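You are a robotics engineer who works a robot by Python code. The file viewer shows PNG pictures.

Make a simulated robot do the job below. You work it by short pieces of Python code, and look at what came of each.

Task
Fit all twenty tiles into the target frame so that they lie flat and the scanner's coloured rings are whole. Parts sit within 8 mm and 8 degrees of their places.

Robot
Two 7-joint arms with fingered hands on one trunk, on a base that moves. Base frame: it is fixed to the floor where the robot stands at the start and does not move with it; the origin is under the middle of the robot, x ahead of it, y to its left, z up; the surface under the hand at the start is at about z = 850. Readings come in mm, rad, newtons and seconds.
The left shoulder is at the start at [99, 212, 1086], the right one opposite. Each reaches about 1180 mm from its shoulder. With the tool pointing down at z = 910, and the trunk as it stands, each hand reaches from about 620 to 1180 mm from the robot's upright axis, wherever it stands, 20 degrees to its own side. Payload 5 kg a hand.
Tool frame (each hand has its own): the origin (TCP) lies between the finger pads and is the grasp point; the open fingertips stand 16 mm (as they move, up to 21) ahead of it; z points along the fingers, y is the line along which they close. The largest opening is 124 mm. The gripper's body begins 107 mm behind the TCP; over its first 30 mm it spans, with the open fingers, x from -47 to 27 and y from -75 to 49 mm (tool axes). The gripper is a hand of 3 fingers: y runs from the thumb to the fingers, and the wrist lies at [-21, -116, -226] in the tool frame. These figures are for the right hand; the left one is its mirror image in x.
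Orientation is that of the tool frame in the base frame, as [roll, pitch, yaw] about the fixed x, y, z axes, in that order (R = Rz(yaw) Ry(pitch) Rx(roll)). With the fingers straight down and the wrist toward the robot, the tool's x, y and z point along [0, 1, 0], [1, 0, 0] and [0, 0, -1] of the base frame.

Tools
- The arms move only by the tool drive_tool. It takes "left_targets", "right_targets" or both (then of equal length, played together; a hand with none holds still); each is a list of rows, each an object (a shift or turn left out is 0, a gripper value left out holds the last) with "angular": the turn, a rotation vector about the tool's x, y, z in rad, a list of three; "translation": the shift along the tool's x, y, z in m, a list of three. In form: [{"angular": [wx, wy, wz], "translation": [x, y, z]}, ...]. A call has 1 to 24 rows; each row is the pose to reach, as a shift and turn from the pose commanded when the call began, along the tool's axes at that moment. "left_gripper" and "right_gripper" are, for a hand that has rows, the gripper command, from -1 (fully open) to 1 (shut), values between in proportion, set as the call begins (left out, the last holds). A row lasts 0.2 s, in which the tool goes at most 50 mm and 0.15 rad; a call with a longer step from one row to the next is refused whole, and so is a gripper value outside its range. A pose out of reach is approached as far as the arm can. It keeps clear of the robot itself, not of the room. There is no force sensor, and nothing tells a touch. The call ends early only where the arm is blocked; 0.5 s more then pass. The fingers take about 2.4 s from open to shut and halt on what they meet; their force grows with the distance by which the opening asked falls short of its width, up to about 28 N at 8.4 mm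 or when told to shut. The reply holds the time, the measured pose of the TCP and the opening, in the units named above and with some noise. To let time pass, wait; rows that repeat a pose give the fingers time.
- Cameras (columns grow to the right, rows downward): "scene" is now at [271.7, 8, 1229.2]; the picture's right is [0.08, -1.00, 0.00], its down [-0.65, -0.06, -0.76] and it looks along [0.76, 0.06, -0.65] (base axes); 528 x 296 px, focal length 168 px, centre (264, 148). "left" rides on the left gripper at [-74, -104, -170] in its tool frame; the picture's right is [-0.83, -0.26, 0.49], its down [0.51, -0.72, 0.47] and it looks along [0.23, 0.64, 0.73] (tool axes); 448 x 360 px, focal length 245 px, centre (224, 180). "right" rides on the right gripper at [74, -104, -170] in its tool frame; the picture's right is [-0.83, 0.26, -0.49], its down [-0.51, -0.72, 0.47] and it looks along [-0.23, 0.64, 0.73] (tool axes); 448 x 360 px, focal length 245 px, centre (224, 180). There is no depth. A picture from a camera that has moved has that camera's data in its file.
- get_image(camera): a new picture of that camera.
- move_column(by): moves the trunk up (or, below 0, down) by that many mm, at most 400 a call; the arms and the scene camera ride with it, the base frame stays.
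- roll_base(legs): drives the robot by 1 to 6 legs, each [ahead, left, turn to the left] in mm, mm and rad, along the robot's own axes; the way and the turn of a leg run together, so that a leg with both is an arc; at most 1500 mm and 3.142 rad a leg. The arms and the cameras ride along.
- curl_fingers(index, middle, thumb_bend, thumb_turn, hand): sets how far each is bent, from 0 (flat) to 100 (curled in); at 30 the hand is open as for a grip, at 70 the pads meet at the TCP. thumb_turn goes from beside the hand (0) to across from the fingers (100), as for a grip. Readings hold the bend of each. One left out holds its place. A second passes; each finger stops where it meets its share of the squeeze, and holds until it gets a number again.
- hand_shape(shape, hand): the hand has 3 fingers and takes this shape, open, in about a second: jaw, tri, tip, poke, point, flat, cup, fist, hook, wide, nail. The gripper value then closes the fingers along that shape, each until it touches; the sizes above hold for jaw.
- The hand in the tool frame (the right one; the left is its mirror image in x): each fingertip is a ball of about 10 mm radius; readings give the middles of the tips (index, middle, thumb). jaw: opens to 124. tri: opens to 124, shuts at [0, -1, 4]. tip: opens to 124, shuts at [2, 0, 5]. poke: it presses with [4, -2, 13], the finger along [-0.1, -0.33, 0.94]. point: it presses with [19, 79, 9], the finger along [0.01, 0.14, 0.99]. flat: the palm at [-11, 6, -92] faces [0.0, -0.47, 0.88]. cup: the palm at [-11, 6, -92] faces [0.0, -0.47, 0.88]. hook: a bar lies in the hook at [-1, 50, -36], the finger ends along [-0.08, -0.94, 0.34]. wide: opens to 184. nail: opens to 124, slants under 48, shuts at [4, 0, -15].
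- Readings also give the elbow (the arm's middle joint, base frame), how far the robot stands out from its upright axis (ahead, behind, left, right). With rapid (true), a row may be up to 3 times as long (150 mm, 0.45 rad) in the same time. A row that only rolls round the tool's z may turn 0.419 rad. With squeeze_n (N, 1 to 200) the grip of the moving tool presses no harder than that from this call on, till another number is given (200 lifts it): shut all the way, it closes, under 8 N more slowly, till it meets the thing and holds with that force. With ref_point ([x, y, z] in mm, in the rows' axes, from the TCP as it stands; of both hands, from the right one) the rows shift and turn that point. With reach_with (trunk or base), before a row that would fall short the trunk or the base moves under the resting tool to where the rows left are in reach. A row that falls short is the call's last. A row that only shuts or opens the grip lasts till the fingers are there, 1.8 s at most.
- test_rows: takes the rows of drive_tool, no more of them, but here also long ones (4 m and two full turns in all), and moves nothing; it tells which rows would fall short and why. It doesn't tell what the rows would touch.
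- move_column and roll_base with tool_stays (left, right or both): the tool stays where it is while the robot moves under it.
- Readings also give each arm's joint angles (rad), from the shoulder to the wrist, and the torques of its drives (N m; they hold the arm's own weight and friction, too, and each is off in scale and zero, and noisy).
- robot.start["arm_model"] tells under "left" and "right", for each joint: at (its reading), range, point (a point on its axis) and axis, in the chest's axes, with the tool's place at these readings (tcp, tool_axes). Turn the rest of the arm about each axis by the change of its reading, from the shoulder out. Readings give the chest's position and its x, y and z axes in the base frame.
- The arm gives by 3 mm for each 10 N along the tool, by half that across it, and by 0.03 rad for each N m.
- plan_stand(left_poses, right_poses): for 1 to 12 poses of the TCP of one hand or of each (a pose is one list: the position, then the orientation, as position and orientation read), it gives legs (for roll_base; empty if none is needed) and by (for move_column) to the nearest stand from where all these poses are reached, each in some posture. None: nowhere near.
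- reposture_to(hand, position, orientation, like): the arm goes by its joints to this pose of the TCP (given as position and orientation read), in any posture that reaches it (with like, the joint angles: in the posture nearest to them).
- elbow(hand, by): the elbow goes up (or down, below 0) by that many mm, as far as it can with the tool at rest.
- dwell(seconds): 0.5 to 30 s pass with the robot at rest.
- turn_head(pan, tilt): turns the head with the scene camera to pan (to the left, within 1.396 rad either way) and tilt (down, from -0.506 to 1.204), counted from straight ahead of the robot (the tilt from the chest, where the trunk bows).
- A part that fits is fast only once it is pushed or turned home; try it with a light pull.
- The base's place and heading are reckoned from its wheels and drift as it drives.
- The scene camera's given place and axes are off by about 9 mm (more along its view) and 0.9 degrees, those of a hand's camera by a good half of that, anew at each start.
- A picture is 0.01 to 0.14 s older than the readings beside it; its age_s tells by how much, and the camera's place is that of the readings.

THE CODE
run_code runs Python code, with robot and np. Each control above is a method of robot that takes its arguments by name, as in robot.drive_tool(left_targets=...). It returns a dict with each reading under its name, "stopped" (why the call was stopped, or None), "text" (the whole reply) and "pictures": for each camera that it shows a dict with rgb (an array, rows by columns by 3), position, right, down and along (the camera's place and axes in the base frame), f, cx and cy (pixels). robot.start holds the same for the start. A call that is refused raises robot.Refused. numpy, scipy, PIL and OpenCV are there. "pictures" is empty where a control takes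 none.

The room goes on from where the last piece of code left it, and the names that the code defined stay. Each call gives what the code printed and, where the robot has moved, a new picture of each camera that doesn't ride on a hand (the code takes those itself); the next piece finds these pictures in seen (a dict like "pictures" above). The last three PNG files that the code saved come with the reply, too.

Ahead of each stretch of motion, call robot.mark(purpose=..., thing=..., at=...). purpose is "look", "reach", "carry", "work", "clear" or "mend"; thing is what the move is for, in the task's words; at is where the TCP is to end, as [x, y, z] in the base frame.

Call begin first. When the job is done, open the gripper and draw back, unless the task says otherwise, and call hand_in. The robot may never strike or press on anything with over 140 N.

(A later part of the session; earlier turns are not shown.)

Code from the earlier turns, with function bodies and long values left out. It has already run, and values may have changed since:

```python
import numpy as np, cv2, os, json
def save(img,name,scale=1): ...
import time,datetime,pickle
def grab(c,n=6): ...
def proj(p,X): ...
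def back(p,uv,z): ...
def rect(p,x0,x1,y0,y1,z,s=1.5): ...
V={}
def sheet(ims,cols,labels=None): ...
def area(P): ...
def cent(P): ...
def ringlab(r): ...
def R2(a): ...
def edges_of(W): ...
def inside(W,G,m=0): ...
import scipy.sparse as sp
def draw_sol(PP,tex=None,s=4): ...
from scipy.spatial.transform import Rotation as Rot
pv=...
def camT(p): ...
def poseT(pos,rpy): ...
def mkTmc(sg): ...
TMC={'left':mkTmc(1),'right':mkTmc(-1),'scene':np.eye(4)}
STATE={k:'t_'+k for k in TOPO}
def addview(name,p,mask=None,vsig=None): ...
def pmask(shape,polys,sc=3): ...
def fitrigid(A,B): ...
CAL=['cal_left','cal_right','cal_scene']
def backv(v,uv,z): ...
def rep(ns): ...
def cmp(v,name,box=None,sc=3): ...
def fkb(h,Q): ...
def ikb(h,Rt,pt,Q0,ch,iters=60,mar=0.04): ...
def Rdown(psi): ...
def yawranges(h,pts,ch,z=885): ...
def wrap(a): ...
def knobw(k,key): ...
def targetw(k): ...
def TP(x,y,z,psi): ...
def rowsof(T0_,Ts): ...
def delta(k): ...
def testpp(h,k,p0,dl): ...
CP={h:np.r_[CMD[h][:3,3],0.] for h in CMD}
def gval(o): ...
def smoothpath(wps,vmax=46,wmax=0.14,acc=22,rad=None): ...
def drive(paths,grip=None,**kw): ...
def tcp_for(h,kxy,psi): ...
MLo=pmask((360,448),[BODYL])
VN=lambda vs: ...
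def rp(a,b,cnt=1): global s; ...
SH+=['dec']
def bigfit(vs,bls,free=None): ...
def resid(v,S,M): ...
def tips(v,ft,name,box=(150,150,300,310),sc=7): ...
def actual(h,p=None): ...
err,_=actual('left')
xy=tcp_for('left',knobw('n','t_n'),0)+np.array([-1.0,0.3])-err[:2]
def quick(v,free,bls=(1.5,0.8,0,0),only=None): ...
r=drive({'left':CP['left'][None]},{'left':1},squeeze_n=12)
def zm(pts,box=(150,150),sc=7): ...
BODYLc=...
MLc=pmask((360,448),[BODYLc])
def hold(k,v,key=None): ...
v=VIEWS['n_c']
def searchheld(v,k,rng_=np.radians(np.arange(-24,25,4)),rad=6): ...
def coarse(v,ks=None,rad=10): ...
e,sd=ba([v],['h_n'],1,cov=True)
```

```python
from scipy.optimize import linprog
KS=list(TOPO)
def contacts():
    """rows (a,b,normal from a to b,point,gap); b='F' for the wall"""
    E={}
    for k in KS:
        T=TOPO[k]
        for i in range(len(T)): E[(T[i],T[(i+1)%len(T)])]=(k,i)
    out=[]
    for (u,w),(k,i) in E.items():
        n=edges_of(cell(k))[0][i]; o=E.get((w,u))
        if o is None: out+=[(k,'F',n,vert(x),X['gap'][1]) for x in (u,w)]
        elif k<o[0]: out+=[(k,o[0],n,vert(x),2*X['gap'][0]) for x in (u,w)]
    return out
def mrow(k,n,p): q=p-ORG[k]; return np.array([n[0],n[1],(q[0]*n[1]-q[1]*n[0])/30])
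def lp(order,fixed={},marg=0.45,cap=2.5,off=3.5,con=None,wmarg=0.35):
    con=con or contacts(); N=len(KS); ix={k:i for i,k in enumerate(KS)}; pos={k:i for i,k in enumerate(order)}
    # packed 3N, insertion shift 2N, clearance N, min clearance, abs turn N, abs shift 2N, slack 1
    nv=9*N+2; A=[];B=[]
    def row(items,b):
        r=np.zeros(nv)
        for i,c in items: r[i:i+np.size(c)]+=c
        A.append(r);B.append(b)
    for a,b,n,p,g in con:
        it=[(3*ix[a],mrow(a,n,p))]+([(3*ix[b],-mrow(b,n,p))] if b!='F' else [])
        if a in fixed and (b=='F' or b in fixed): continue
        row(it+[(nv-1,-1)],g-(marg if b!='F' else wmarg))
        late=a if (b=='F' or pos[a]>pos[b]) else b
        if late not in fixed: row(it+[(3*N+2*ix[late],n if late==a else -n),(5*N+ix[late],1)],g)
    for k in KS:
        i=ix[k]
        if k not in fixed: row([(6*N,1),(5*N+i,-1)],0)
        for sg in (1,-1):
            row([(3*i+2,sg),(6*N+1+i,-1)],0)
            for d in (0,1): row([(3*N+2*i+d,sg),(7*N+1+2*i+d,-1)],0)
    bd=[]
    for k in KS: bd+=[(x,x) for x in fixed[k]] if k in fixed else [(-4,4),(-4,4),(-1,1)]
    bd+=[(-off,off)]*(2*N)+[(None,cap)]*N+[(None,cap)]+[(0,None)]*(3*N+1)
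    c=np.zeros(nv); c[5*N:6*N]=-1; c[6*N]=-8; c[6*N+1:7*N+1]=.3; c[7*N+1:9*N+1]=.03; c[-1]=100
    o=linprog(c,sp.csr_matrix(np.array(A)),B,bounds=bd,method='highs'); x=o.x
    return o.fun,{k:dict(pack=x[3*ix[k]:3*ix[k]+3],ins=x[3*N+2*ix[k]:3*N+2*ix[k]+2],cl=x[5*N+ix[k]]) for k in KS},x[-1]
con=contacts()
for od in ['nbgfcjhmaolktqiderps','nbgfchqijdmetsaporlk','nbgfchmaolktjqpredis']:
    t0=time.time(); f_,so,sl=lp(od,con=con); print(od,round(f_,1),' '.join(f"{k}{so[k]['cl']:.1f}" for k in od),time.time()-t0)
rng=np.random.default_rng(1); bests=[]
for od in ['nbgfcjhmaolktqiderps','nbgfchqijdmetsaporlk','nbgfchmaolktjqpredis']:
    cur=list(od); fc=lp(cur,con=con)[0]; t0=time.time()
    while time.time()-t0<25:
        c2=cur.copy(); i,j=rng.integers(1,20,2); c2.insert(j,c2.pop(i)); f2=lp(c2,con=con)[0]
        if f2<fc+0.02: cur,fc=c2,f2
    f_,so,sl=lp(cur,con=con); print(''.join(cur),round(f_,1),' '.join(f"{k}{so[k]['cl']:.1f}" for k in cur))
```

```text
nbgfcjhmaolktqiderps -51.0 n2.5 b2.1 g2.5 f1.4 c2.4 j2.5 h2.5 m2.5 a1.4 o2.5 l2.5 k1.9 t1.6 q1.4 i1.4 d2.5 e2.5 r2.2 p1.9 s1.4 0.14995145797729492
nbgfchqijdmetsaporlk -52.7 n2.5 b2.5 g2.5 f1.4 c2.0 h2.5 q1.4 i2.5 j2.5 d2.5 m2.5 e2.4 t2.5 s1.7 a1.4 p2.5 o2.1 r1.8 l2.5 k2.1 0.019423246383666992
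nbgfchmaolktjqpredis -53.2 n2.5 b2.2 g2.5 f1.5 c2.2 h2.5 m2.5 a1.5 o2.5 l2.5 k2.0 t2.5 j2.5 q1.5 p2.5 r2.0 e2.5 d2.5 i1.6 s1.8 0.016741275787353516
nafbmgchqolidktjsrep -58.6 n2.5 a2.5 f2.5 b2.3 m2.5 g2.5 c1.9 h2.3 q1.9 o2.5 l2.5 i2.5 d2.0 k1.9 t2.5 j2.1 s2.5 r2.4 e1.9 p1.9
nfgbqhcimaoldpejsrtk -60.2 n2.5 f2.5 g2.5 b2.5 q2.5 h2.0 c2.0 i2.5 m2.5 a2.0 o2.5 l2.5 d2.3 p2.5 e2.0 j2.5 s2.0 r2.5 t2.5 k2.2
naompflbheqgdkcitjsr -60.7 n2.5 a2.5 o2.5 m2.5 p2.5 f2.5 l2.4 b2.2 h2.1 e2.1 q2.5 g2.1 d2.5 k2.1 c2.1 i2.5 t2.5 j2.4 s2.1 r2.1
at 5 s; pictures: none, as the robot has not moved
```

```python
ORDER=list('nfgbqhcimaoldpejsrtk')
def TP(x,y,z,psi,rx=0,ry=0):
    T=np.eye(4); T[:3,:3]=Rot.from_rotvec([rx,ry,0]).as_matrix()@Rdown(psi); T[:3,3]=[x,y,z]; return T
def toCP(T,psi0):
    zz=-T[:3,2]; ax=np.cross([0,0,1],zz); rv=ax/max(np.linalg.norm(ax),1e-12)*np.arcsin(np.linalg.norm(ax)); R=Rot.from_rotvec(-rv).as_matrix()@T[:3,:3]
    return np.r_[T[:3,3],psi0+wrap(np.arctan2(R[1,1],R[0,1])-psi0),rv[:2]]
for h in CP: CP[h]=np.r_[CP[h][:4],0,0]
def p6(w): return np.r_[w,np.zeros(6-len(w))]
def smoothpath(wps,vmax=46,wmax=0.135,acc=22,rad=None):
    W=np.array([p6(w) for w in wps],float); P=[W[0]]
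    nrm=lambda d:np.maximum(np.linalg.norm(d[...,:3],axis=-1),np.linalg.norm(d[...,3:],axis=-1)*vmax/wmax)
    for i in range(1,len(W)-1):
        a,b,c=W[i-1],W[i],W[i+1]; la,lc=nrm(b-a),nrm(c-b)
        if la<1e-6 or lc<1e-6: continue
        ra,rc=(rad[i-1] if rad else (40,40)); A=b+(a-b)*min(ra/la,.5 if i>1 else 1); C=b+(c-b)*min(rc/lc,.5 if i<len(W)-2 else 1)
        t=np.linspace(0,1,20)[:,None]; P+=list((1-t)**2*A+2*t*(1-t)*b+t*t*C)
    P=np.array(P+[W[-1]]); s=np.r_[0,np.cumsum(nrm(np.diff(P,axis=0)))]; L=s[-1]
    a0,a1=(acc,acc) if np.isscalar(acc) else acc
    for n in range(1,200):
        i=np.arange(n); st=np.minimum(np.minimum(a0*(i+.6),a1*(n-i-.4)),vmax)
        if st.sum()>=L: break
    ss=np.cumsum(st)*L/st.sum()
    return np.stack([np.interp(ss,s,P[:,j]) for j in range(6)],1)
def Tdes(k,p3,up=0):
    return Tframe()@Tz(ORG[k][0]+p3[0],ORG[k][1]+p3[1],X['fh'][1]+X['th'][0]-X['fh'][0]+up,p3[2]/30)@Tz(-ORG[k][0],-ORG[k][1],0,0)
def Theld(k,level=False):
    key=STATE[k]; p=X[key].copy()
    if level: p[3:5]=0
    return BASE[key]@T6(p)@Tz(-ORG[k][0],-ORG[k][1],0,0)
FIX={}
def plan():
    f_,so,sl=lp(ORDER,FIX); return so,sl
so,sl=plan()
for k in ORDER: print(k,so[k]['pack'].round(2),so[k]['ins'].round(2),round(so[k]['cl'],2))
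def snap(name,cam,mask=None,n=1):
    p=grab(cam,n); v=addview(name,p,mask,[.7,.7,.7,.0012,.0012,.0012]); return v
def insp(so,k): return so[k]['pack']+np.r_[so[k]['ins'],0]
k='n'; h='left'
goal=toCP(Tdes(k,insp(so,k),19)@inv(Theld(k,True)),CP[h][3]); goal[4:]=0; print(goal)
robot.mark(purpose='carry',thing='tile n',at=goal[:3].tolist())
a=CP[h].copy(); a[2]=940; b=goal.copy(); b[2]=940
r=drive({h:smoothpath([CP[h],a,b,goal],acc=(14,12),rad=[(35,50),(50,25)])})
print(r['left_fingertips'])
v=snap('n_p','left',MLc); vsn=snap('n_ps','scene')
save(v['rgb'].astype(np.uint8),'v.png',3); save(vsn['rgb'][60:230,150:390].astype(np.uint8),'v2.png',5)
```

```text
n [-0.33  0.92 -0.  ] [ 0.84 -2.15] 2.5
f [ 0.19  0.61 -0.  ] [-1.42 -1.85] 2.5
g [-0.76  0.92 -0.  ] [ 0.74 -3.5 ] 2.5
b [-0.51  0.78 -0.  ] [ 1.71 -3.5 ] 2.46
q [-0.47  1.18 -0.  ] [ 0.63 -3.33] 2.5
h [-0.92  1.18 -0.  ] [ 1.62 -3.5 ] 1.97
c [ 0.92  1.35 -0.  ] [-1.62 -3.5 ] 1.97
i [ 1.18  1.64 -0.  ] [-0.  -2.7] 2.5
m [-0.92  1.58 -0.  ] [ 2.15 -2.27] 2.5
a [-0.92 -0.92 -0.  ] [3.5  1.62] 1.97
o [-1.48 -0.1  -0.  ] [1.83 1.33] 2.5
l [-2.25 -0.92 -0.  ] [3.5  2.15] 2.5
d [ 1.5   1.97 -0.  ] [-0.96 -3.5 ] 2.32
p [-1.97 -0.6  -0.  ] [2.93 2.72] 2.5
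e [-1.2  1.3 -0. ] [ 2.12 -0.31] 1.97
j [ 0.92  1.75 -0.  ] [-2.15 -3.5 ] 2.5
s [ 0.96  1.98 -0.  ] [-0.86 -3.17] 2.04
r [-2.28  1.76 -0.  ] [ 2.92 -1.93] 2.5
t [-0.09  2.07 -0.  ] [-1.14 -2.87] 2.5
k [-0.95  0.95 -0.  ] [-0. -0.] 2.22
[595.78   46.367 903.148  -0.244   0.      0.   ]
left at [595.8  46.4 903.1] -14.0 err [-0.2 -0.2  1. ] open 3.5 t 8.4
[[-7.6, 4.1, 4.2], [16.4, 10.8, 5.3], [-1.3, -12.2, 2.2]]
at 8 s; pictures: scene, v.png, v2.png
```

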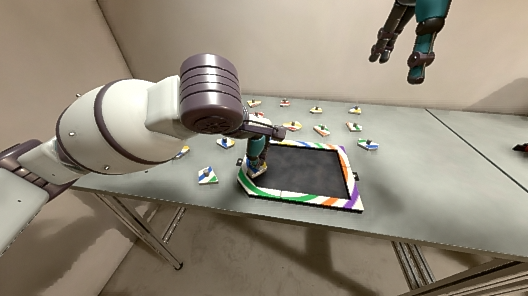

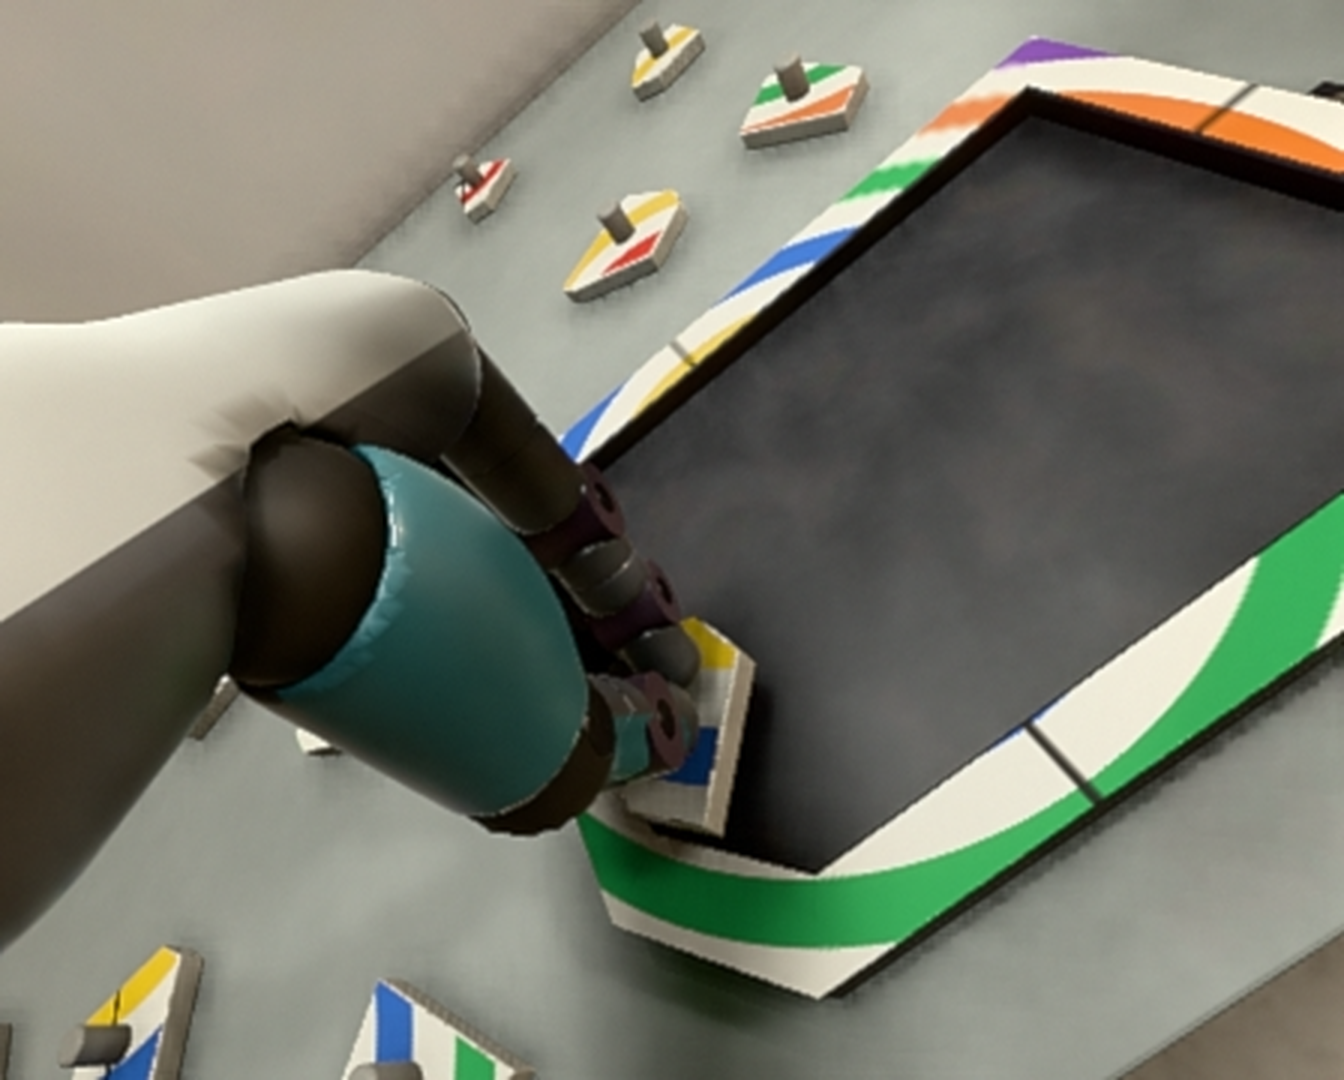

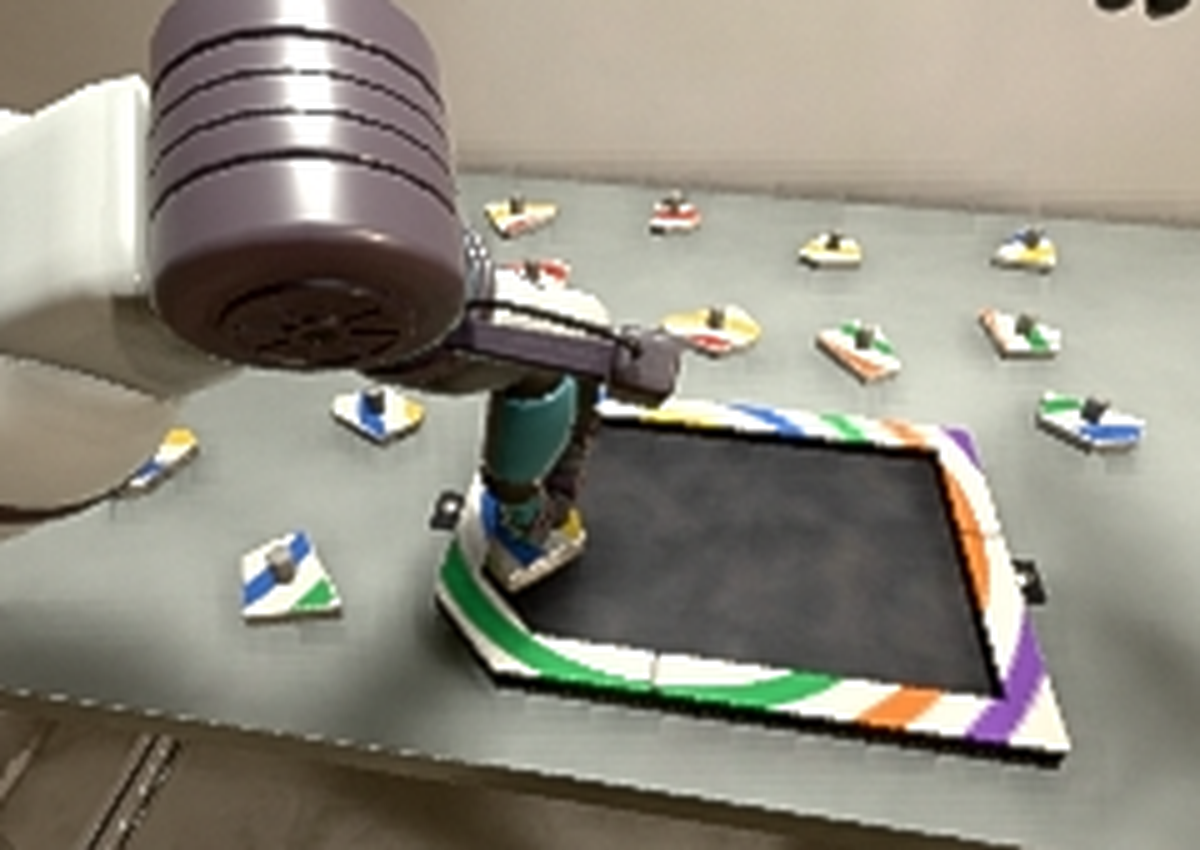

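```python
del VIEWS['n_ps']
s=open('vis.py').read()
rp("(I[...,0]>c0[0]*0.35)","(I[...,0]>c0[0]*0.08)")
rp("<12)*(I[...,0]<c0[0]*1.5+15)","<14)*(I[...,0]<c0[0]*1.6+25)")
old=s[s.index("            if it>=1:\n"):s.index("    P=psf(comp(),cam); P[...,0]=np.clip")]
rp(old,"            upg()\n")
rp("          C0=C.copy()\n","""          C0=C.copy()
          def upg():
            gains[2]=np.ones((H,W,1),np.float32); im=comp(); P=psf(im,cam); y=np.ascontiguousarray(im[...,0]); k3=np.ones((3,3),np.uint8)
            fl=(cv2.dilate(y,k3)-cv2.erode(y,k3))<6; ra=I[...,0]/np.maximum(P[...,0],5)
            w2=(ok*fl*(cv2.erode(cov[2],k3)>0.97)*(ra>.12)*(ra<1.5)*(np.abs(I[...,1:]-P[...,1:]*ra[...,None]).max(2)<25)).astype(np.float32)
            a,b=w2*I[...,0]*P[...,0],w2*P[...,0]**2; g1=(gb(a,5)+60)/(gb(b,5)+60)
            gains[2]=((gb(a,1.5)+200*g1)/(gb(b,1.5)+200))[...,None]
          upg()
""")
rp("return I,P,C,bg,lab,own","return I,P,C,bg+[np.ascontiguousarray(gains[2][...,0])],lab,own")
rp("c=C[L]; c=np.where","c=C[L]; c=np.where(((lab[L]>=0)&(lab[L]<8))[...,None],c*bil(bg[2],U)[...,None],c); c=np.where")
open('vis.py','w').write(s); _co=coarse; exec(s,globals()); coarse=_co
v=VIEWS['n_p']
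for n in ['n_h','n_g','n_c']: setp('vn_'+n,X['vn_'+n],[.7,.7,.7,.0012,.0012,.0012],np.zeros(6))
# free view pose first
sv=PR['vn_n_p']; PR['vn_n_p']=(np.zeros(6),np.array([10,10,10,.02,.02,.02])); quick(v,['vn_n_p'],(3,2,1.2,.6,0),only=[k for k in STATE if k!='n']); print(X['vn_n_p']); PR['vn_n_p']=sv
x0=X['h_n'].copy()
BASE['h_n2']=BASE['h_n']; BASE['h_n2_v']=v; setp('h_n2',x0,[1,1,.7,.03,.03,.1]); v['inst']['n']='h_n2'; STATE['n']='h_n2'
quick(v,['h_n2'],(1.2,.6,0,0),only=['n']); print(x0,X['h_n2'])
def allfree(vs): return CAL+['pF','zt']+VN(vs)+SH+sorted({key for v in vs for k,key in v['inst'].items() if k!='F' and k in v['obs']})
def bigfit(vs,bls,meas=None,add=[]):
    for bl in bls:
        for v in (meas or vs): measure(v,bl)
        e=ba(vs,allfree(vs)+add,2,extra=EXTRA)
    return e
EXTRA=[]
vs=list(VIEWS.values()); print(bigfit(vs,[.5,0,0,0]))
rep(CAL+['pF','zt','fr','gap','rim','fh','th','knob','lw','rad','dec','h_n','h_n2']+VN(vs))
cmp(v,'c1.png',(150,0,448,345),2)
```

```text
[ 0.704  0.367  0.276 -0.001 -0.     0.001]
[-2.257  0.175  0.123 -0.016 -0.014  0.175] [-2.253  0.571  0.218 -0.009  0.018  0.166]
0.28456611266076476
cal_left [ 1.632  3.44   4.998  0.003  0.009 -0.003]
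cal_right [ 0.768 -2.681  0.673 -0.003 -0.01   0.004]
cal_scene [ 5.647  1.49   0.297  0.012  0.006 -0.012]
pF [651.092 -32.115  -0.069]
zt [849.314]
fr [  76.388 -117.066  101.605 -172.158   35.689   35.713]
gap [0.407 1.648]
rim [23.28  22.696]
fh [18.273  5.045]
th [11.904]
knob [ 6.753 19.204]
lw [1.118]
rad [ 17.214  35.693  51.259  69.034  84.689 102.109 117.713 135.175 150.796 168.335 183.803 201.821 217.348]
dec [0.497 0.827]
h_n [-2.792  0.194  0.051  0.002  0.006  0.196]
h_n2 [-2.014  0.168  0.163 -0.008  0.006  0.16 ]
vn_left0 [ 0.196 -0.138 -0.684 -0.001  0.    -0.   ]
vn_right0 [ 0.011  0.036 -0.023  0.     0.     0.   ]
vn_scene0 [ 0.029  0.008  0.001  0.     0.    -0.   ]
vn_n_h [-0.051  0.485  1.507  0.001  0.     0.001]
vn_n_g [-0.048 -0.064 -0.256  0.    -0.    -0.001]
vn_n_c [-0.032 -0.152 -0.238  0.    -0.    -0.001]
vn_n_p [-0.23   0.005  0.348 -0.    -0.     0.   ]
at 8 s; pictures: c1.png
```

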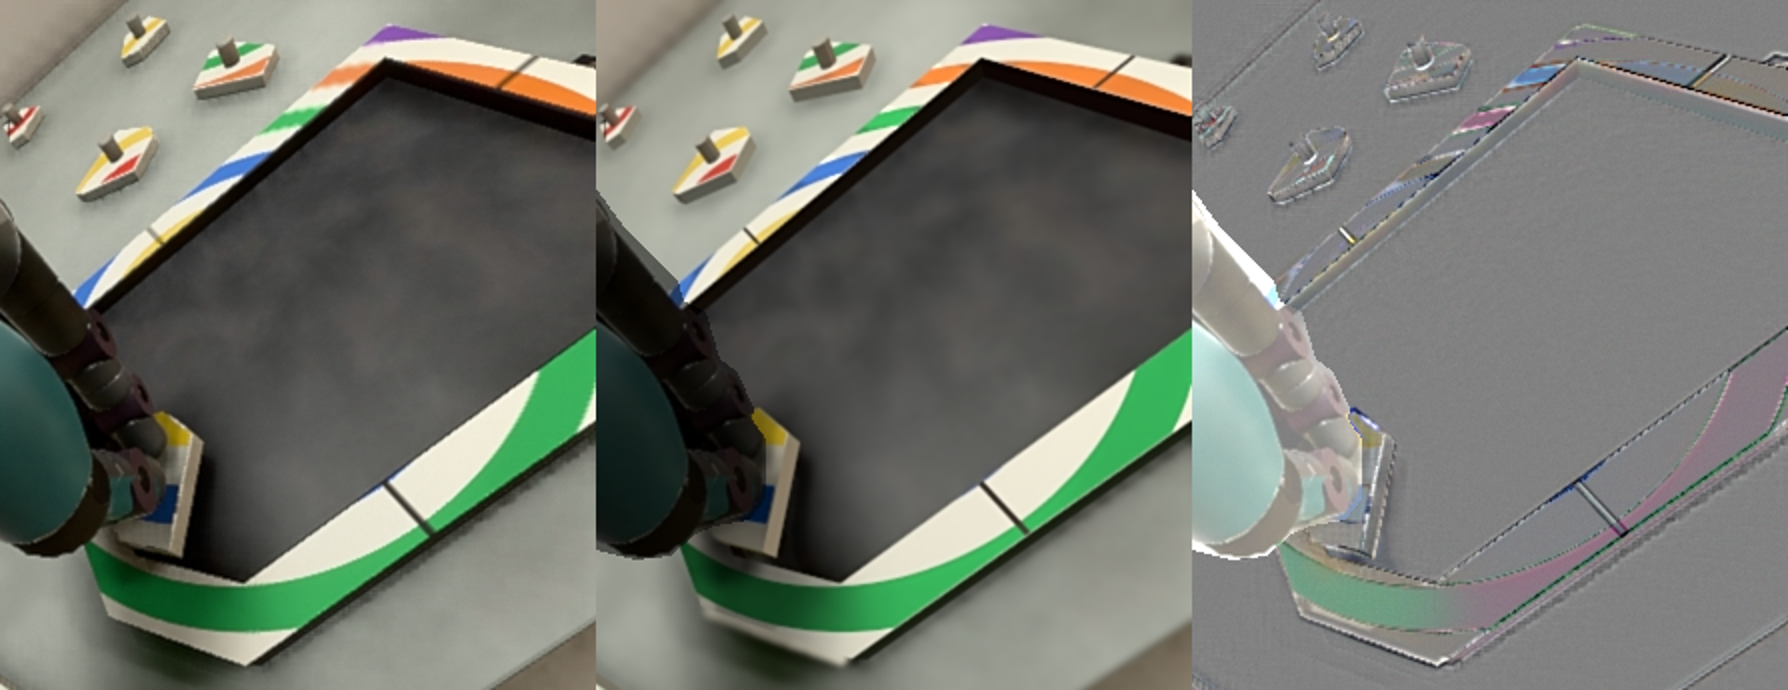

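```python
s=open('vis.py').read()
rp("[[0,1,0,0,0]]","[[1,0,0,0,0]]")
rp("        L[top]=0\n","        L[top]=13\n")
open('vis.py','w').write(s); exec(s,globals()); coarse=_co
setp('decF',[0.3,0.3],0.3); SH+=['decF']; setp('rim',[23,25],3)
print(bigfit(vs,[1,.5,0,0,0,0]))
rep(CAL+['pF','zt','fr','gap','rim','fh','th','knob','dec','decF','h_n','h_n2'])
def held_cmp(vl,name,box=(195,190,270,295),sc=6):
    out=[]
    for v in vl:
        x0,y0,x1,y1=box; a=v['rgb'][y0:y1,x0:x1]; b=v['syn'][y0:y1,x0:x1].astype(np.float32); gn=min(240/np.percentile(a,99),2.2)
        up=lambda i:cv2.resize(np.clip(i*gn,0,255).astype(np.uint8),None,fx=sc,fy=sc,interpolation=cv2.INTER_CUBIC)
        a,b=up(a),up(b)
        for k,o in v['obs'].items():
            if v['inst'][k][0]=='h':
                for uv,n_,d,sg in zip(o['uv'],o['n'],o['d'],o['sig']):
                    q=(uv-box[:2])*sc; cv2.circle(b,tuple(q.astype(int)),3 if sg<.5 else 1,(255,0,255),-1); cv2.line(b,tuple(q.astype(int)),tuple((q+n_*d*sc*4).astype(int)),(255,0,0),1)
        out+=[a,b]
    save(np.concatenate(out,1),name)
held_cmp([VIEWS['n_c'],VIEWS['n_p']],'c2.png',sc=5)
cmp(VIEWS['n_p'],'c1.png',(185,225,400,340),4)
```

```text
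0.2852587870322047
cal_left [ 1.681  3.423  5.852  0.003  0.009 -0.003]
cal_right [ 0.428 -1.875  2.19  -0.001 -0.011  0.005]
cal_scene [ 5.57   1.698  1.204  0.012  0.005 -0.011]
pF [651.872 -31.977  -0.07 ]
zt [848.839]
fr [  75.97  -116.586  101.228 -171.74    35.535   35.461]
gap [0.431 1.103]
rim [23.941 27.721]
fh [17.616  5.103]
th [11.789]
knob [ 6.755 19.197]
dec [0.496 0.822]
decF [0.501 0.388]
h_n [-2.425  0.223 -0.071  0.007  0.006  0.2  ]
h_n2 [-2.068  0.171  0.326 -0.008  0.017  0.168]
at 8 s; pictures: c2.png, c1.png
```

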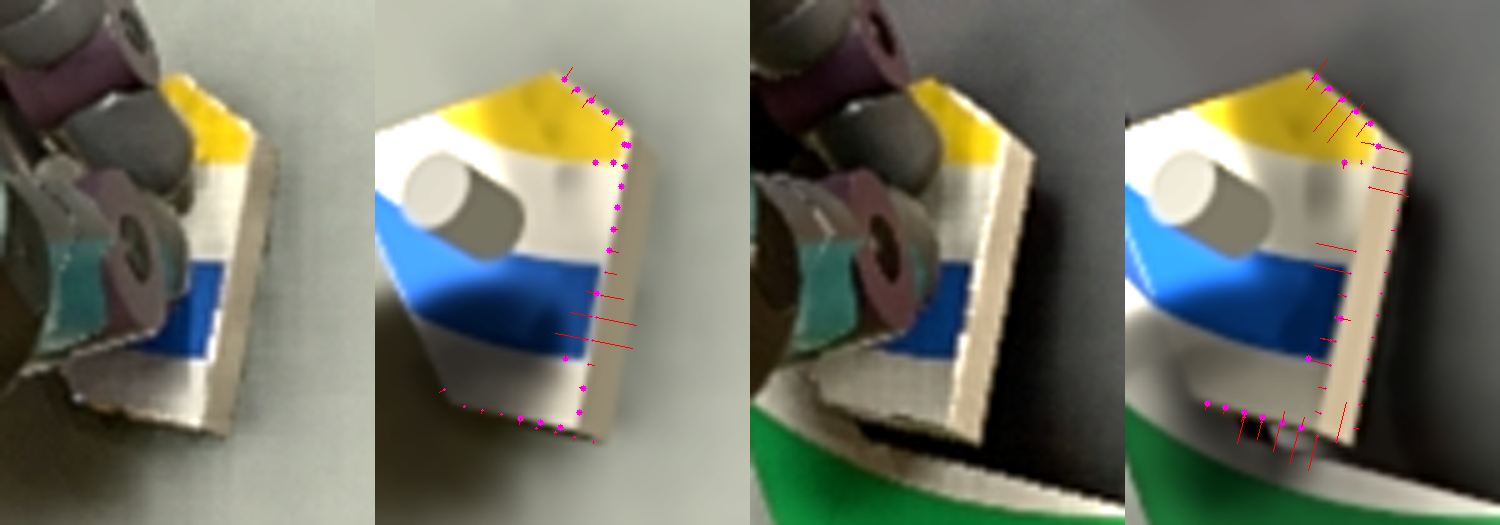

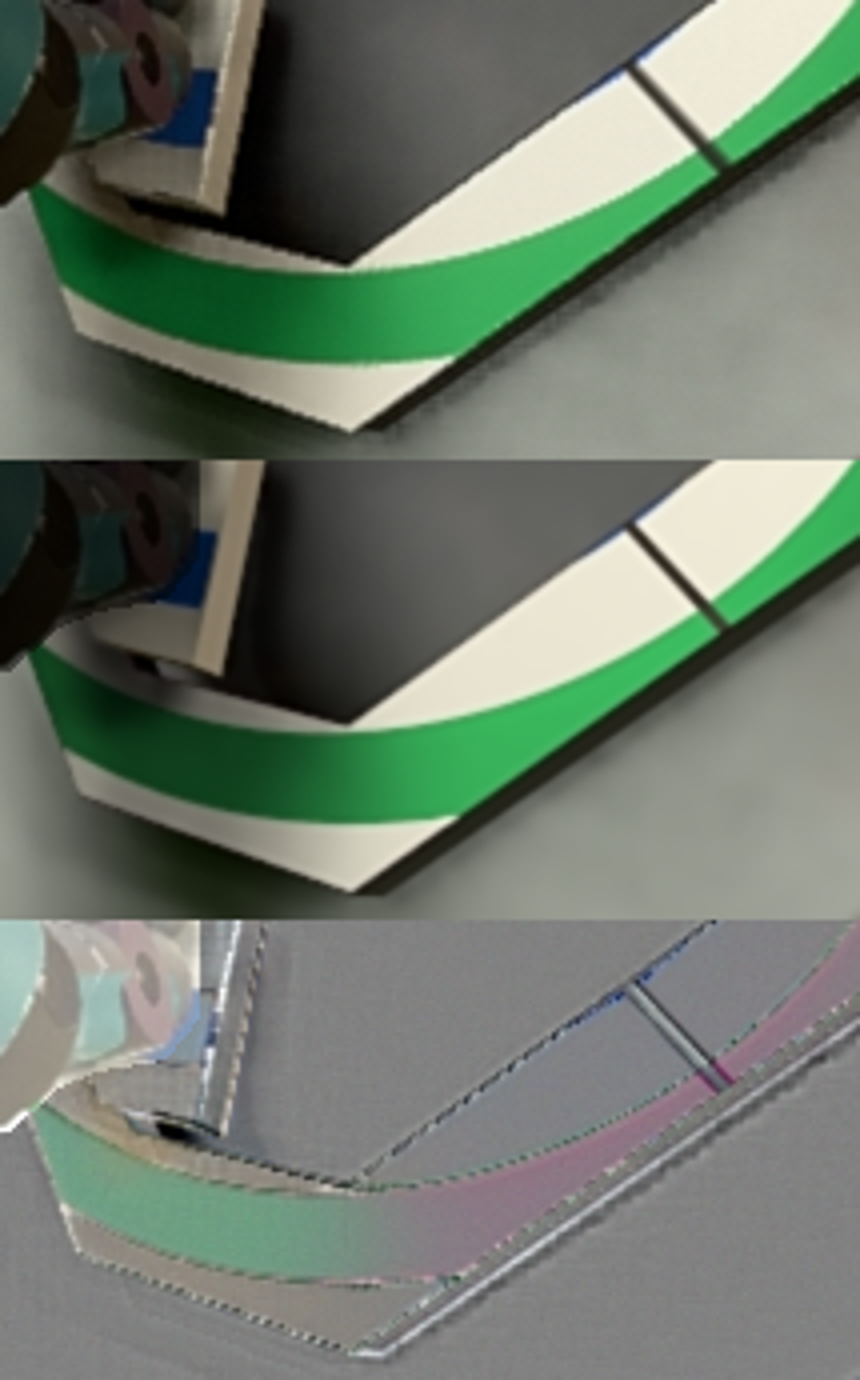

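```python
s=open('vis.py').read()
rp("L[h&(fi==n)]=0\n","tp=h&(fi==n); n2,c2=edges_of(g[:2*n].reshape(n,2)); L[tp]=24+((o+d[tp]*ti[tp,None])[:,:2]@n2.T-c2).argmax(1)\n")
rp("top=(lab>=0)&(lab<8)\n    C[top]=COL[lab[top]]; C[(lab>=8)]=[110,105,90];","top=((lab>=0)&(lab<8))|((lab>=24)&(lab<31))\n    C[(lab>=8)]=[110,105,90]; C[top]=COL[np.where(lab[top]<8,lab[top],0)];")
rp("((lab[L]>=0)&(lab[L]<8))[...,None]","(((lab[L]>=0)&(lab[L]<8))|((lab[L]>=24)&(lab[L]<31)))[...,None]")
rp("b=(gb(Iw,6)+1e-3*c0)/(gb(w,6)+1e-3)[...,None]","b=(gb(Iw,6)+1e-6*c0)/(gb(w,6)+1e-6)[...,None]; b=(gb(Iw,3)+1e-3*b)/(gb(w,3)+1e-3)[...,None]")
rp("np.where((s[:,0]==0)&(s[:,3]==1),3,1)","np.where((s[:,0]==0)&(s[:,3]==1),1.2 if key[0]=='h' else 3,1)")
rp("step=max(3.5*dist/foc(v),3.5)","step=max(3.5*dist/foc(v),3.5) if key[0]!='h' else 2.2")
rp("bad=cv2.dilate(v['mask'].astype(np.uint8),np.ones((3,3),np.uint8)).astype(np.float32)","bad=v['mask'].astype(np.float32)")
rp("C[:,0]=np.clip(C[:,0],0,270)","C[:,0]=np.clip(C[:,0],0,400)")
rp("C0[lab==l]=(C[u]*ww[:,None]).sum(0)/ww.sum()\n","C0[lab==l]=(C[u]*ww[:,None]).sum(0)/ww.sum()\n                C0[(lab>=24)&(lab<31)]=C0[1]\n")
open('vis.py','w').write(s); exec(s,globals()); coarse=_co
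print(bigfit(vs,[0,0,0,0,0]))
e,sd=ba(vs,allfree(vs),1,cov=True)
for n in ['cal_left','pF','zt','fr','gap','fh','th','dec','decF','h_n','h_n2']: print(n,X[n],sd[n])
print({n:sd[n].max().round(2) for n in pv})
held_cmp([VIEWS['n_c'],VIEWS['n_p']],'c2.png',sc=5)
def relpose(k,T):
    D=inv(Tdes(k,[0,0,0])@Tz(ORG[k][0],ORG[k][1],0,0))@T@Tz(ORG[k][0],ORG[k][1],0,0); return np.r_[D[:3,3],np.degrees(Rot.from_matrix(D[:3,:3]).as_rotvec())]
print(relpose('n',Tobj('n','h_n2')))
```

```text
0.26592056395243197
cal_left [ 1.422  3.225  4.738  0.003  0.009 -0.003] [0.861 0.884 1.152 0.001 0.001 0.001]
pF [651.379 -32.158  -0.07 ] [1.24  1.048 0.002]
zt [850.086] [1.035]
fr [  75.964 -116.547  101.178 -171.76    35.333   35.113] [0.13  0.179 0.177 0.265 0.173 0.187]
gap [0.4   1.013] [0.036 0.065]
fh [17.313  4.893] [0.254 0.349]
th [11.434] [0.205]
dec [0.582 1.007] [0.026 0.042]
decF [0.542 0.444] [0.039 0.061]
h_n [-2.513  0.272  0.072  0.005  0.013  0.201] [1.018 0.952 0.639 0.021 0.021 0.009]
h_n2 [-2.075  0.202  0.124  0.013  0.011  0.178] [0.917 0.912 0.637 0.014 0.015 0.009]
{'B1': np.float64(0.61), 'B2': np.float64(0.93), 'B3': np.float64(0.54), 'B4': np.float64(0.64), 'B5': np.float64(0.5), 'B6': np.float64(0.31), 'B7': np.float64(0.3), 'B8': np.float64(0.4), 'B9': np.float64(0.42), 'B10': np.float64(0.31), 'B11': np.float64(0.26), 'B12': np.float64(0.33), 'B13': np.float64(0.61), 'V1': np.float64(0.37), 'V2': np.float64(0.3), 'V3': np.float64(0.47), 'V4': np.float64(0.37), 'V5': np.float64(0.34), 'V6': np.float64(0.43), 'V7': np.float64(0.44), 'V8': np.float64(0.42), 'V9': np.float64(0.23), 'V10': np.float64(0.19), 'V11': np.float64(0.26), 'V12': np.float64(0.4), 'V13': np.float64(0.54), 'V14': np.float64(0.76), 'V15': np.float64(0.6), 'V16': np.float64(0.23), 'V17': np.float64(0.18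), 'V18': np.float64(0.22), 'V19': np.float64(0.24), 'V20': np.float64(0.3), 'V21': np.float64(0.28), 'V22': np.float64(0.39), 'V23': np.float64(0.39), 'V24': np.float64(0.38), 'V25': np.float64(0.26)}
[ 0.558 -1.773 20.475  0.991  0.419  0.113]
at 8 s; pictures: c2.png
```

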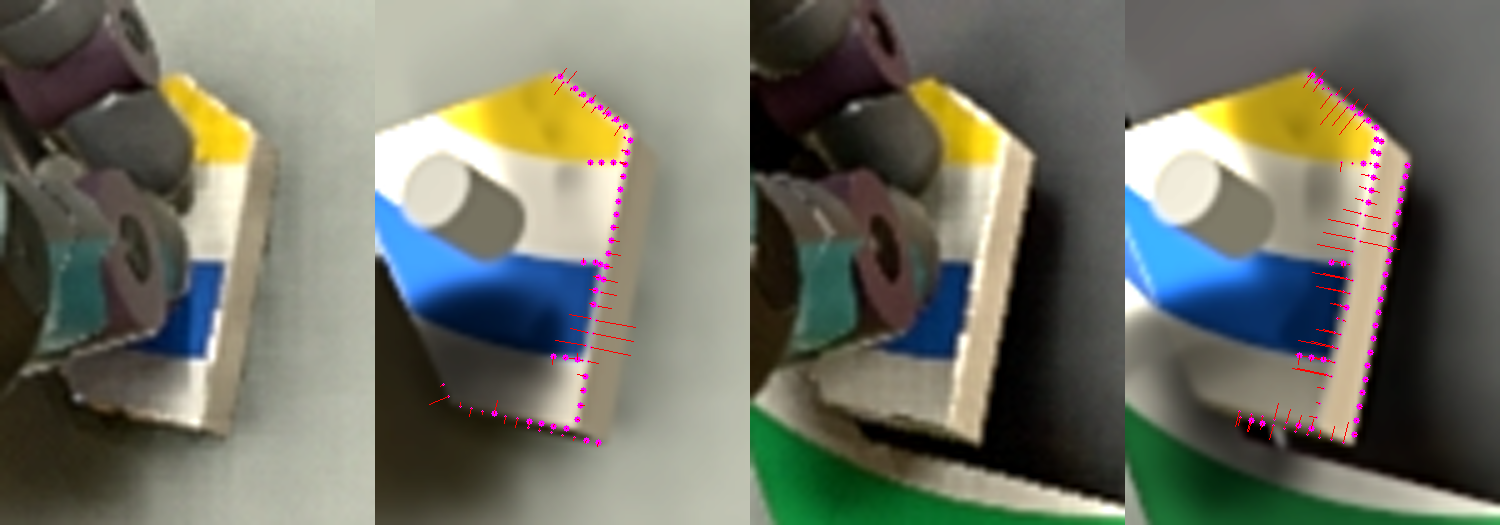

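```python
def corr(h,k,p3,up,tilt=0.0):
    """commanded pose that brings the held tile to p3, up mm over the floor"""
    key=STATE[k]; T=Tobj(k,key); Td=Tdes(k,p3,up); c=np.r_[ORG[k],-X['th'][0]/2]
    rv=Rot.from_matrix(Td[:3,:3]@T[:3,:3].T).as_rotvec(); rv[:2]*=tilt
    D=np.eye(4); D[:3,:3]=Rot.from_rotvec(rv).as_matrix(); D[:3,3]=ap(Td,c)-D[:3,:3]@ap(T,c)
    return toCP(D@TP(*CP[h]),CP[h][3])
def rehold(k,v,sig=[1,1,.7,.02,.02,.1]):
    old=STATE[k]; key='h_'+k+'_'+v['name']; BASE[key]=BASE[old]; BASE[key+'_v']=v
    setp(key,X[old],sig,np.r_[X[old][:2],0,0,0,X[old][5]]); v['inst'][k]=key; STATE[k]=key; return key
so,sl=plan(); k='n'; print(so[k])
goal=corr(h,k,insp(so,k),1.0); print(goal-CP[h])
robot.mark(purpose='carry',thing='tile n',at=goal[:3].tolist())
r=drive({h:smoothpath([CP[h],goal],acc=(8,5))})
v=snap('n_q','left',MLc); key=rehold(k,v)
quick(v,['vn_n_q',key],(1.5,.8,0,0,0)); print(X['vn_n_q'],X[key]); print(relpose(k,Tobj(k,key)))
held_cmp([VIEWS['n_p'],v],'c2.png',sc=5)
```

```text
{'pack': array([-0.276,  0.663, -0.   ]), 'ins': array([ 0.895, -2.15 ]), 'cl': np.float64(2.5)}
[  0.109   0.186 -19.476  -0.002  -0.     -0.   ]
left at [595.9  46.6 883.7] -14.1 err [ 0.2 -0.8  2.8] open 1.9 t 9.5
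[-0.495 -0.858  1.055  0.001  0.     0.   ] [-1.594  0.209 -0.062  0.031 -0.025  0.173]
[ 0.679 -1.927  1.794  1.812 -1.743 -0.171]
at 9 s; pictures: scene, c2.png
```

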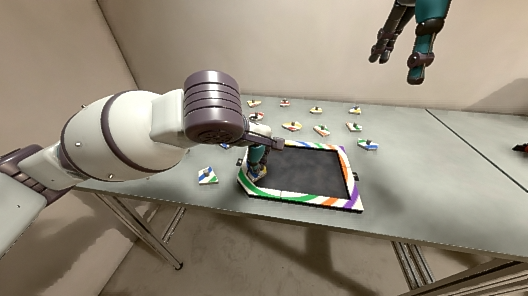

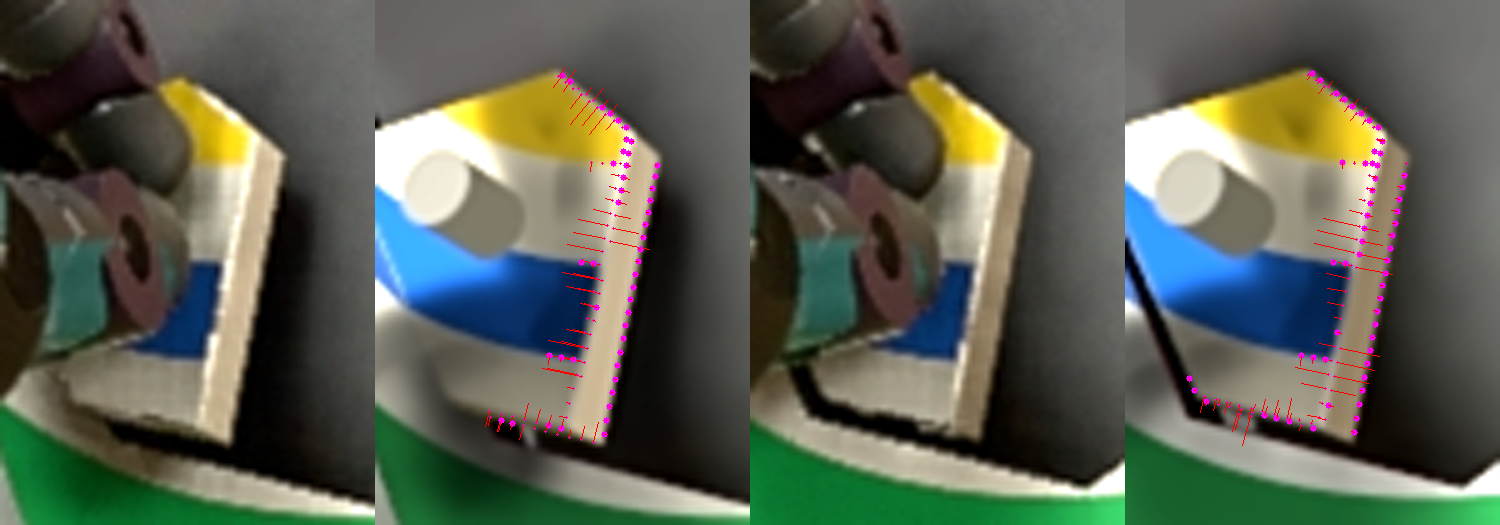

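```python
def settilt(key,s=.008): PR[key][1][3:5]=s
settilt(key); quick(v,['vn_n_q',key],(0,0)); print(relpose(k,Tobj(k,key)))
goal=corr(h,k,so[k]['pack'],0.0); print(goal-CP[h])
r=drive({h:smoothpath([CP[h],goal],acc=(3,3))})
v=snap('n_r','left',MLc); key=rehold(k,v); settilt(key)
quick(v,['vn_n_r',key],(1,.5,0,0)); print(X['vn_n_r'],X[key]); print('before release',relpose(k,Tobj(k,key)))
def release_state(k,key=None):
    p=relpose(k,Tobj(k,STATE[k])); key=key or 'p_'+k; setp(key,[p[0],p[1],0,0,0,np.radians(p[5])],[3,3,.05,.001,.001,.1]); STATE[k]=key; return key
robot.mark(purpose='clear',thing='tile n',at=[CP[h][0],CP[h][1],935])
r=drive({h:CP[h][None]},{h:gval(20)}); print(r['left_fingertips'])
release_state(k)
v2=snap('n_s','left',MLc|MLo)
a=CP[h].copy(); a[2]=935
r=drive({h:smoothpath([CP[h],a],acc=(12,22))})
v3=snap('n_t','left',MLc|MLo)
quick(v3,['vn_n_t','p_n'],(1.5,.8,0,0)); print('after',relpose(k,Tobj(k,'p_n')),X['vn_n_t'])
save(np.concatenate([w['rgb'][170:330,170:310] for w in (v,v2,v3)],1).astype(np.uint8),'v.png',4)
```

```text
[ 0.644 -1.972  1.566  0.688 -0.61  -0.492]
[-0.774  2.601 -1.567  0.009  0.    -0.   ]
left at [595.1  49.2 882.1] -13.6 err [ 0.7 -1.2  3.6] open 2.2 t 10.3
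[-0.86  -0.456  0.734  0.    -0.001  0.001] [-1.121 -0.04  -0.238  0.011 -0.006  0.156]
before release [ 0.065 -0.174  1.289  0.71  -0.425 -0.653]
left at [595.1  49.2 882.1] -13.6 err [-0.2 -0.7  2. ] open 25.4 t 11.8
[[-8.5, 22.2, 4.9], [16.7, 20.5, 5.2], [0.3, -24.0, 4.4]]
left at [595.1  49.2 935. ] -13.6 err [-1.8  0.5 -0.7] open 18.0 t 13.0
after [ 1.518 -1.674  0.008 -0.004 -0.016  1.428] [-1.98  -0.506  0.142 -0.001  0.002 -0.001]
at 13 s; pictures: scene, v.png
```

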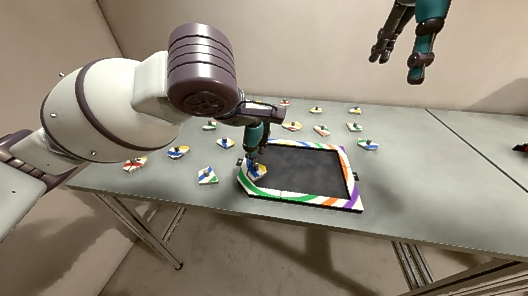

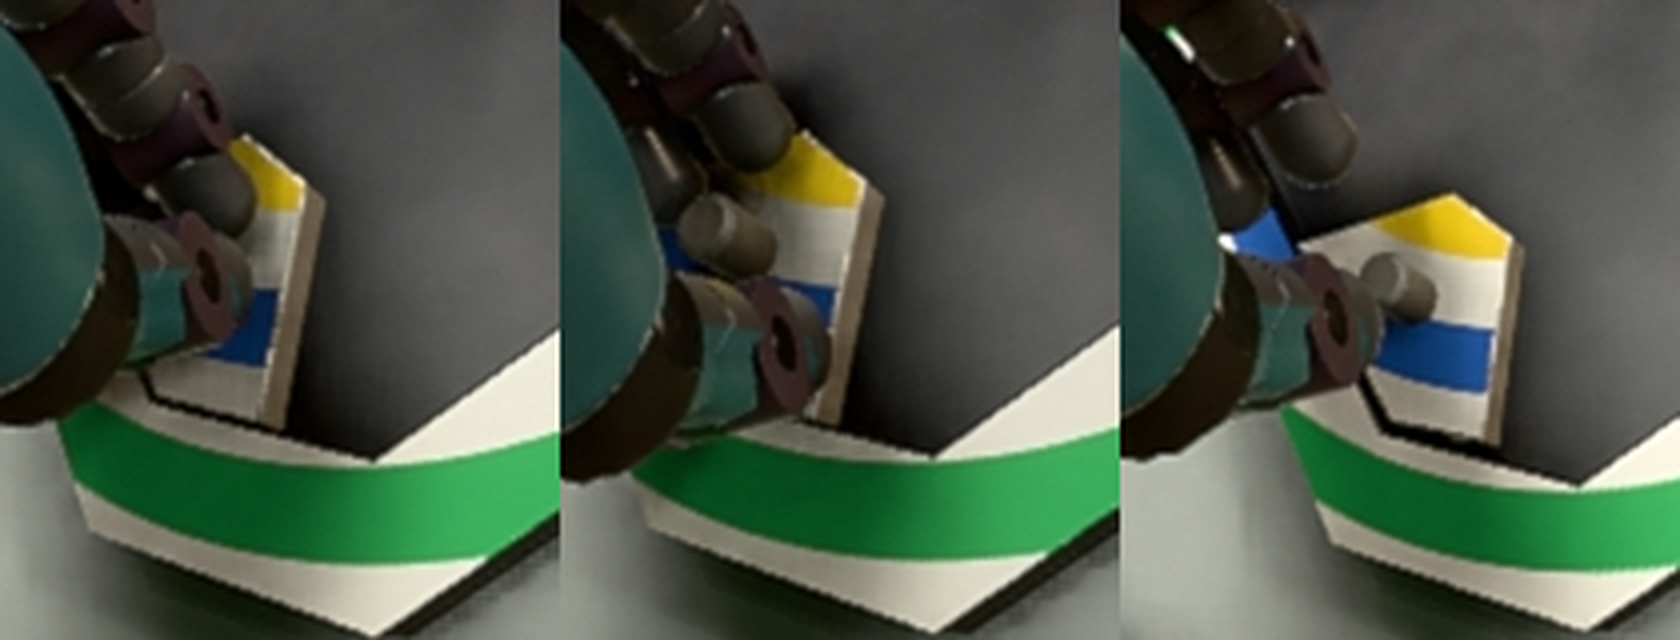

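```python
def reprior():
    for n,v in VIEWS.items():
        if v['cam']!='scene': PR['vn_'+n]=(np.zeros(6),np.array([1,1,1,.001,.001,.001]))
reprior()
def flatkey(k,key,src):
    p=X[src]; setp(key,[p[0],p[1],0,0,0,p[5]],[5,5,.02,.0005,.0005,.2]); return key
VIEWS['n_r']['inst']['n']=flatkey('n','p_n_r','p_n'); VIEWS['n_s']['inst']['n']=flatkey('n','p_n_s','p_n'); VIEWS['n_q']['inst']['n']=flatkey('n','p_n_q','p_n')
setp('t_n_c',X['t_n']+[0,0,.2],[5,5,.3]); VIEWS['n_c']['inst']['n']='t_n_c'; X['t_n_c'][:2]=ap(Tobj('n','h_n'),np.r_[ORG['n'],0])[:2]
PR['h_n2'][1][:3]=5; VIEWS['n_s']['mask']=MLo; VIEWS['n_g']['mask']=MLo
for n in ['n_r','n_s','n_q']: quick(VIEWS[n],['vn_'+n,'p_'+n],(1.5,.8,0))
vs=list(VIEWS.values()); print(bigfit(vs,[.5,0,0,0]))
rep(['cal_left','pF','zt','fr','gap','fh','th','p_n_q','p_n_r','p_n_s','p_n']+VN(vs))
for n in ['n_c','n_p','n_q','n_r','n_s','n_t']:
    v=VIEWS[n]; T=inv(Tmount(v))@Tobj('n',v['inst']['n'])@Tz(*ORG['n'],0,0); print(n,Tmount(v)[:3,3],T[:3,3],np.degrees(np.arctan2(T[1,0],T[0,0])))
held_cmp([VIEWS['n_r'],VIEWS['n_t']],'c2.png',box=(195,190,285,300),sc=4.5)
```

```text
0.2899461205294577
cal_left [ 1.299  1.272  4.6    0.003  0.009 -0.002]
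pF [652.683 -32.747  -0.07 ]
zt [851.652]
fr [  75.322 -116.065  100.828 -171.258   34.923   34.84 ]
gap [0.364 0.553]
fh [16.042  5.257]
th [11.05]
p_n_q [ 1.192 -1.724 -0.     0.    -0.    -0.008]
p_n_r [ 0.667 -0.201 -0.     0.    -0.    -0.011]
p_n_s [ 0.28   0.697 -0.     0.    -0.    -0.008]
p_n [ 1.546 -1.41   0.002 -0.    -0.     0.028]
vn_left0 [ 0.367 -0.047 -1.007 -0.001  0.    -0.   ]
vn_right0 [-0.048  0.171 -0.122  0.     0.    -0.   ]
vn_scene0 [ 0.031 -0.005  0.     0.     0.    -0.   ]
vn_n_h [ 0.181  0.613  1.363  0.001 -0.     0.001]
vn_n_g [ 0.209  0.088 -0.487  0.    -0.    -0.001]
vn_n_c [ 0.218  0.018 -0.431  0.    -0.    -0.001]
vn_n_p [ 0.433  0.017  0.186  0.    -0.    -0.   ]
vn_n_q [ 0.103 -0.868  0.852  0.001 -0.    -0.   ]
vn_n_r [-0.263 -0.45   0.544  0.001 -0.001  0.001]
vn_n_s [ 0.099  1.169 -0.78  -0.003  0.001  0.   ]
vn_n_t [-1.369 -0.481 -0.097 -0.     0.001 -0.   ]
n_c [852.346 408.702 880.413] [ 5.102  3.971 17.723] 79.0006923202318
n_p [596.219  45.75  903.432] [ 4.579  3.555 16.356] 79.90014223486021
n_q [595.838  45.706 884.9  ] [ 4.448  4.041 16.97 ] 80.41161527850879
n_r [595.036  47.843 884.572] [ 3.971  4.626 16.625] 81.08074995853995
n_s [594.864  48.62  883.217] [ 4.09   4.421 15.274] 80.93332802317126
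n_t [593.506  49.435 934.538] [ 1.68   7.485 66.589] 78.86215152170504
at 13 s; pictures: c2.png
```

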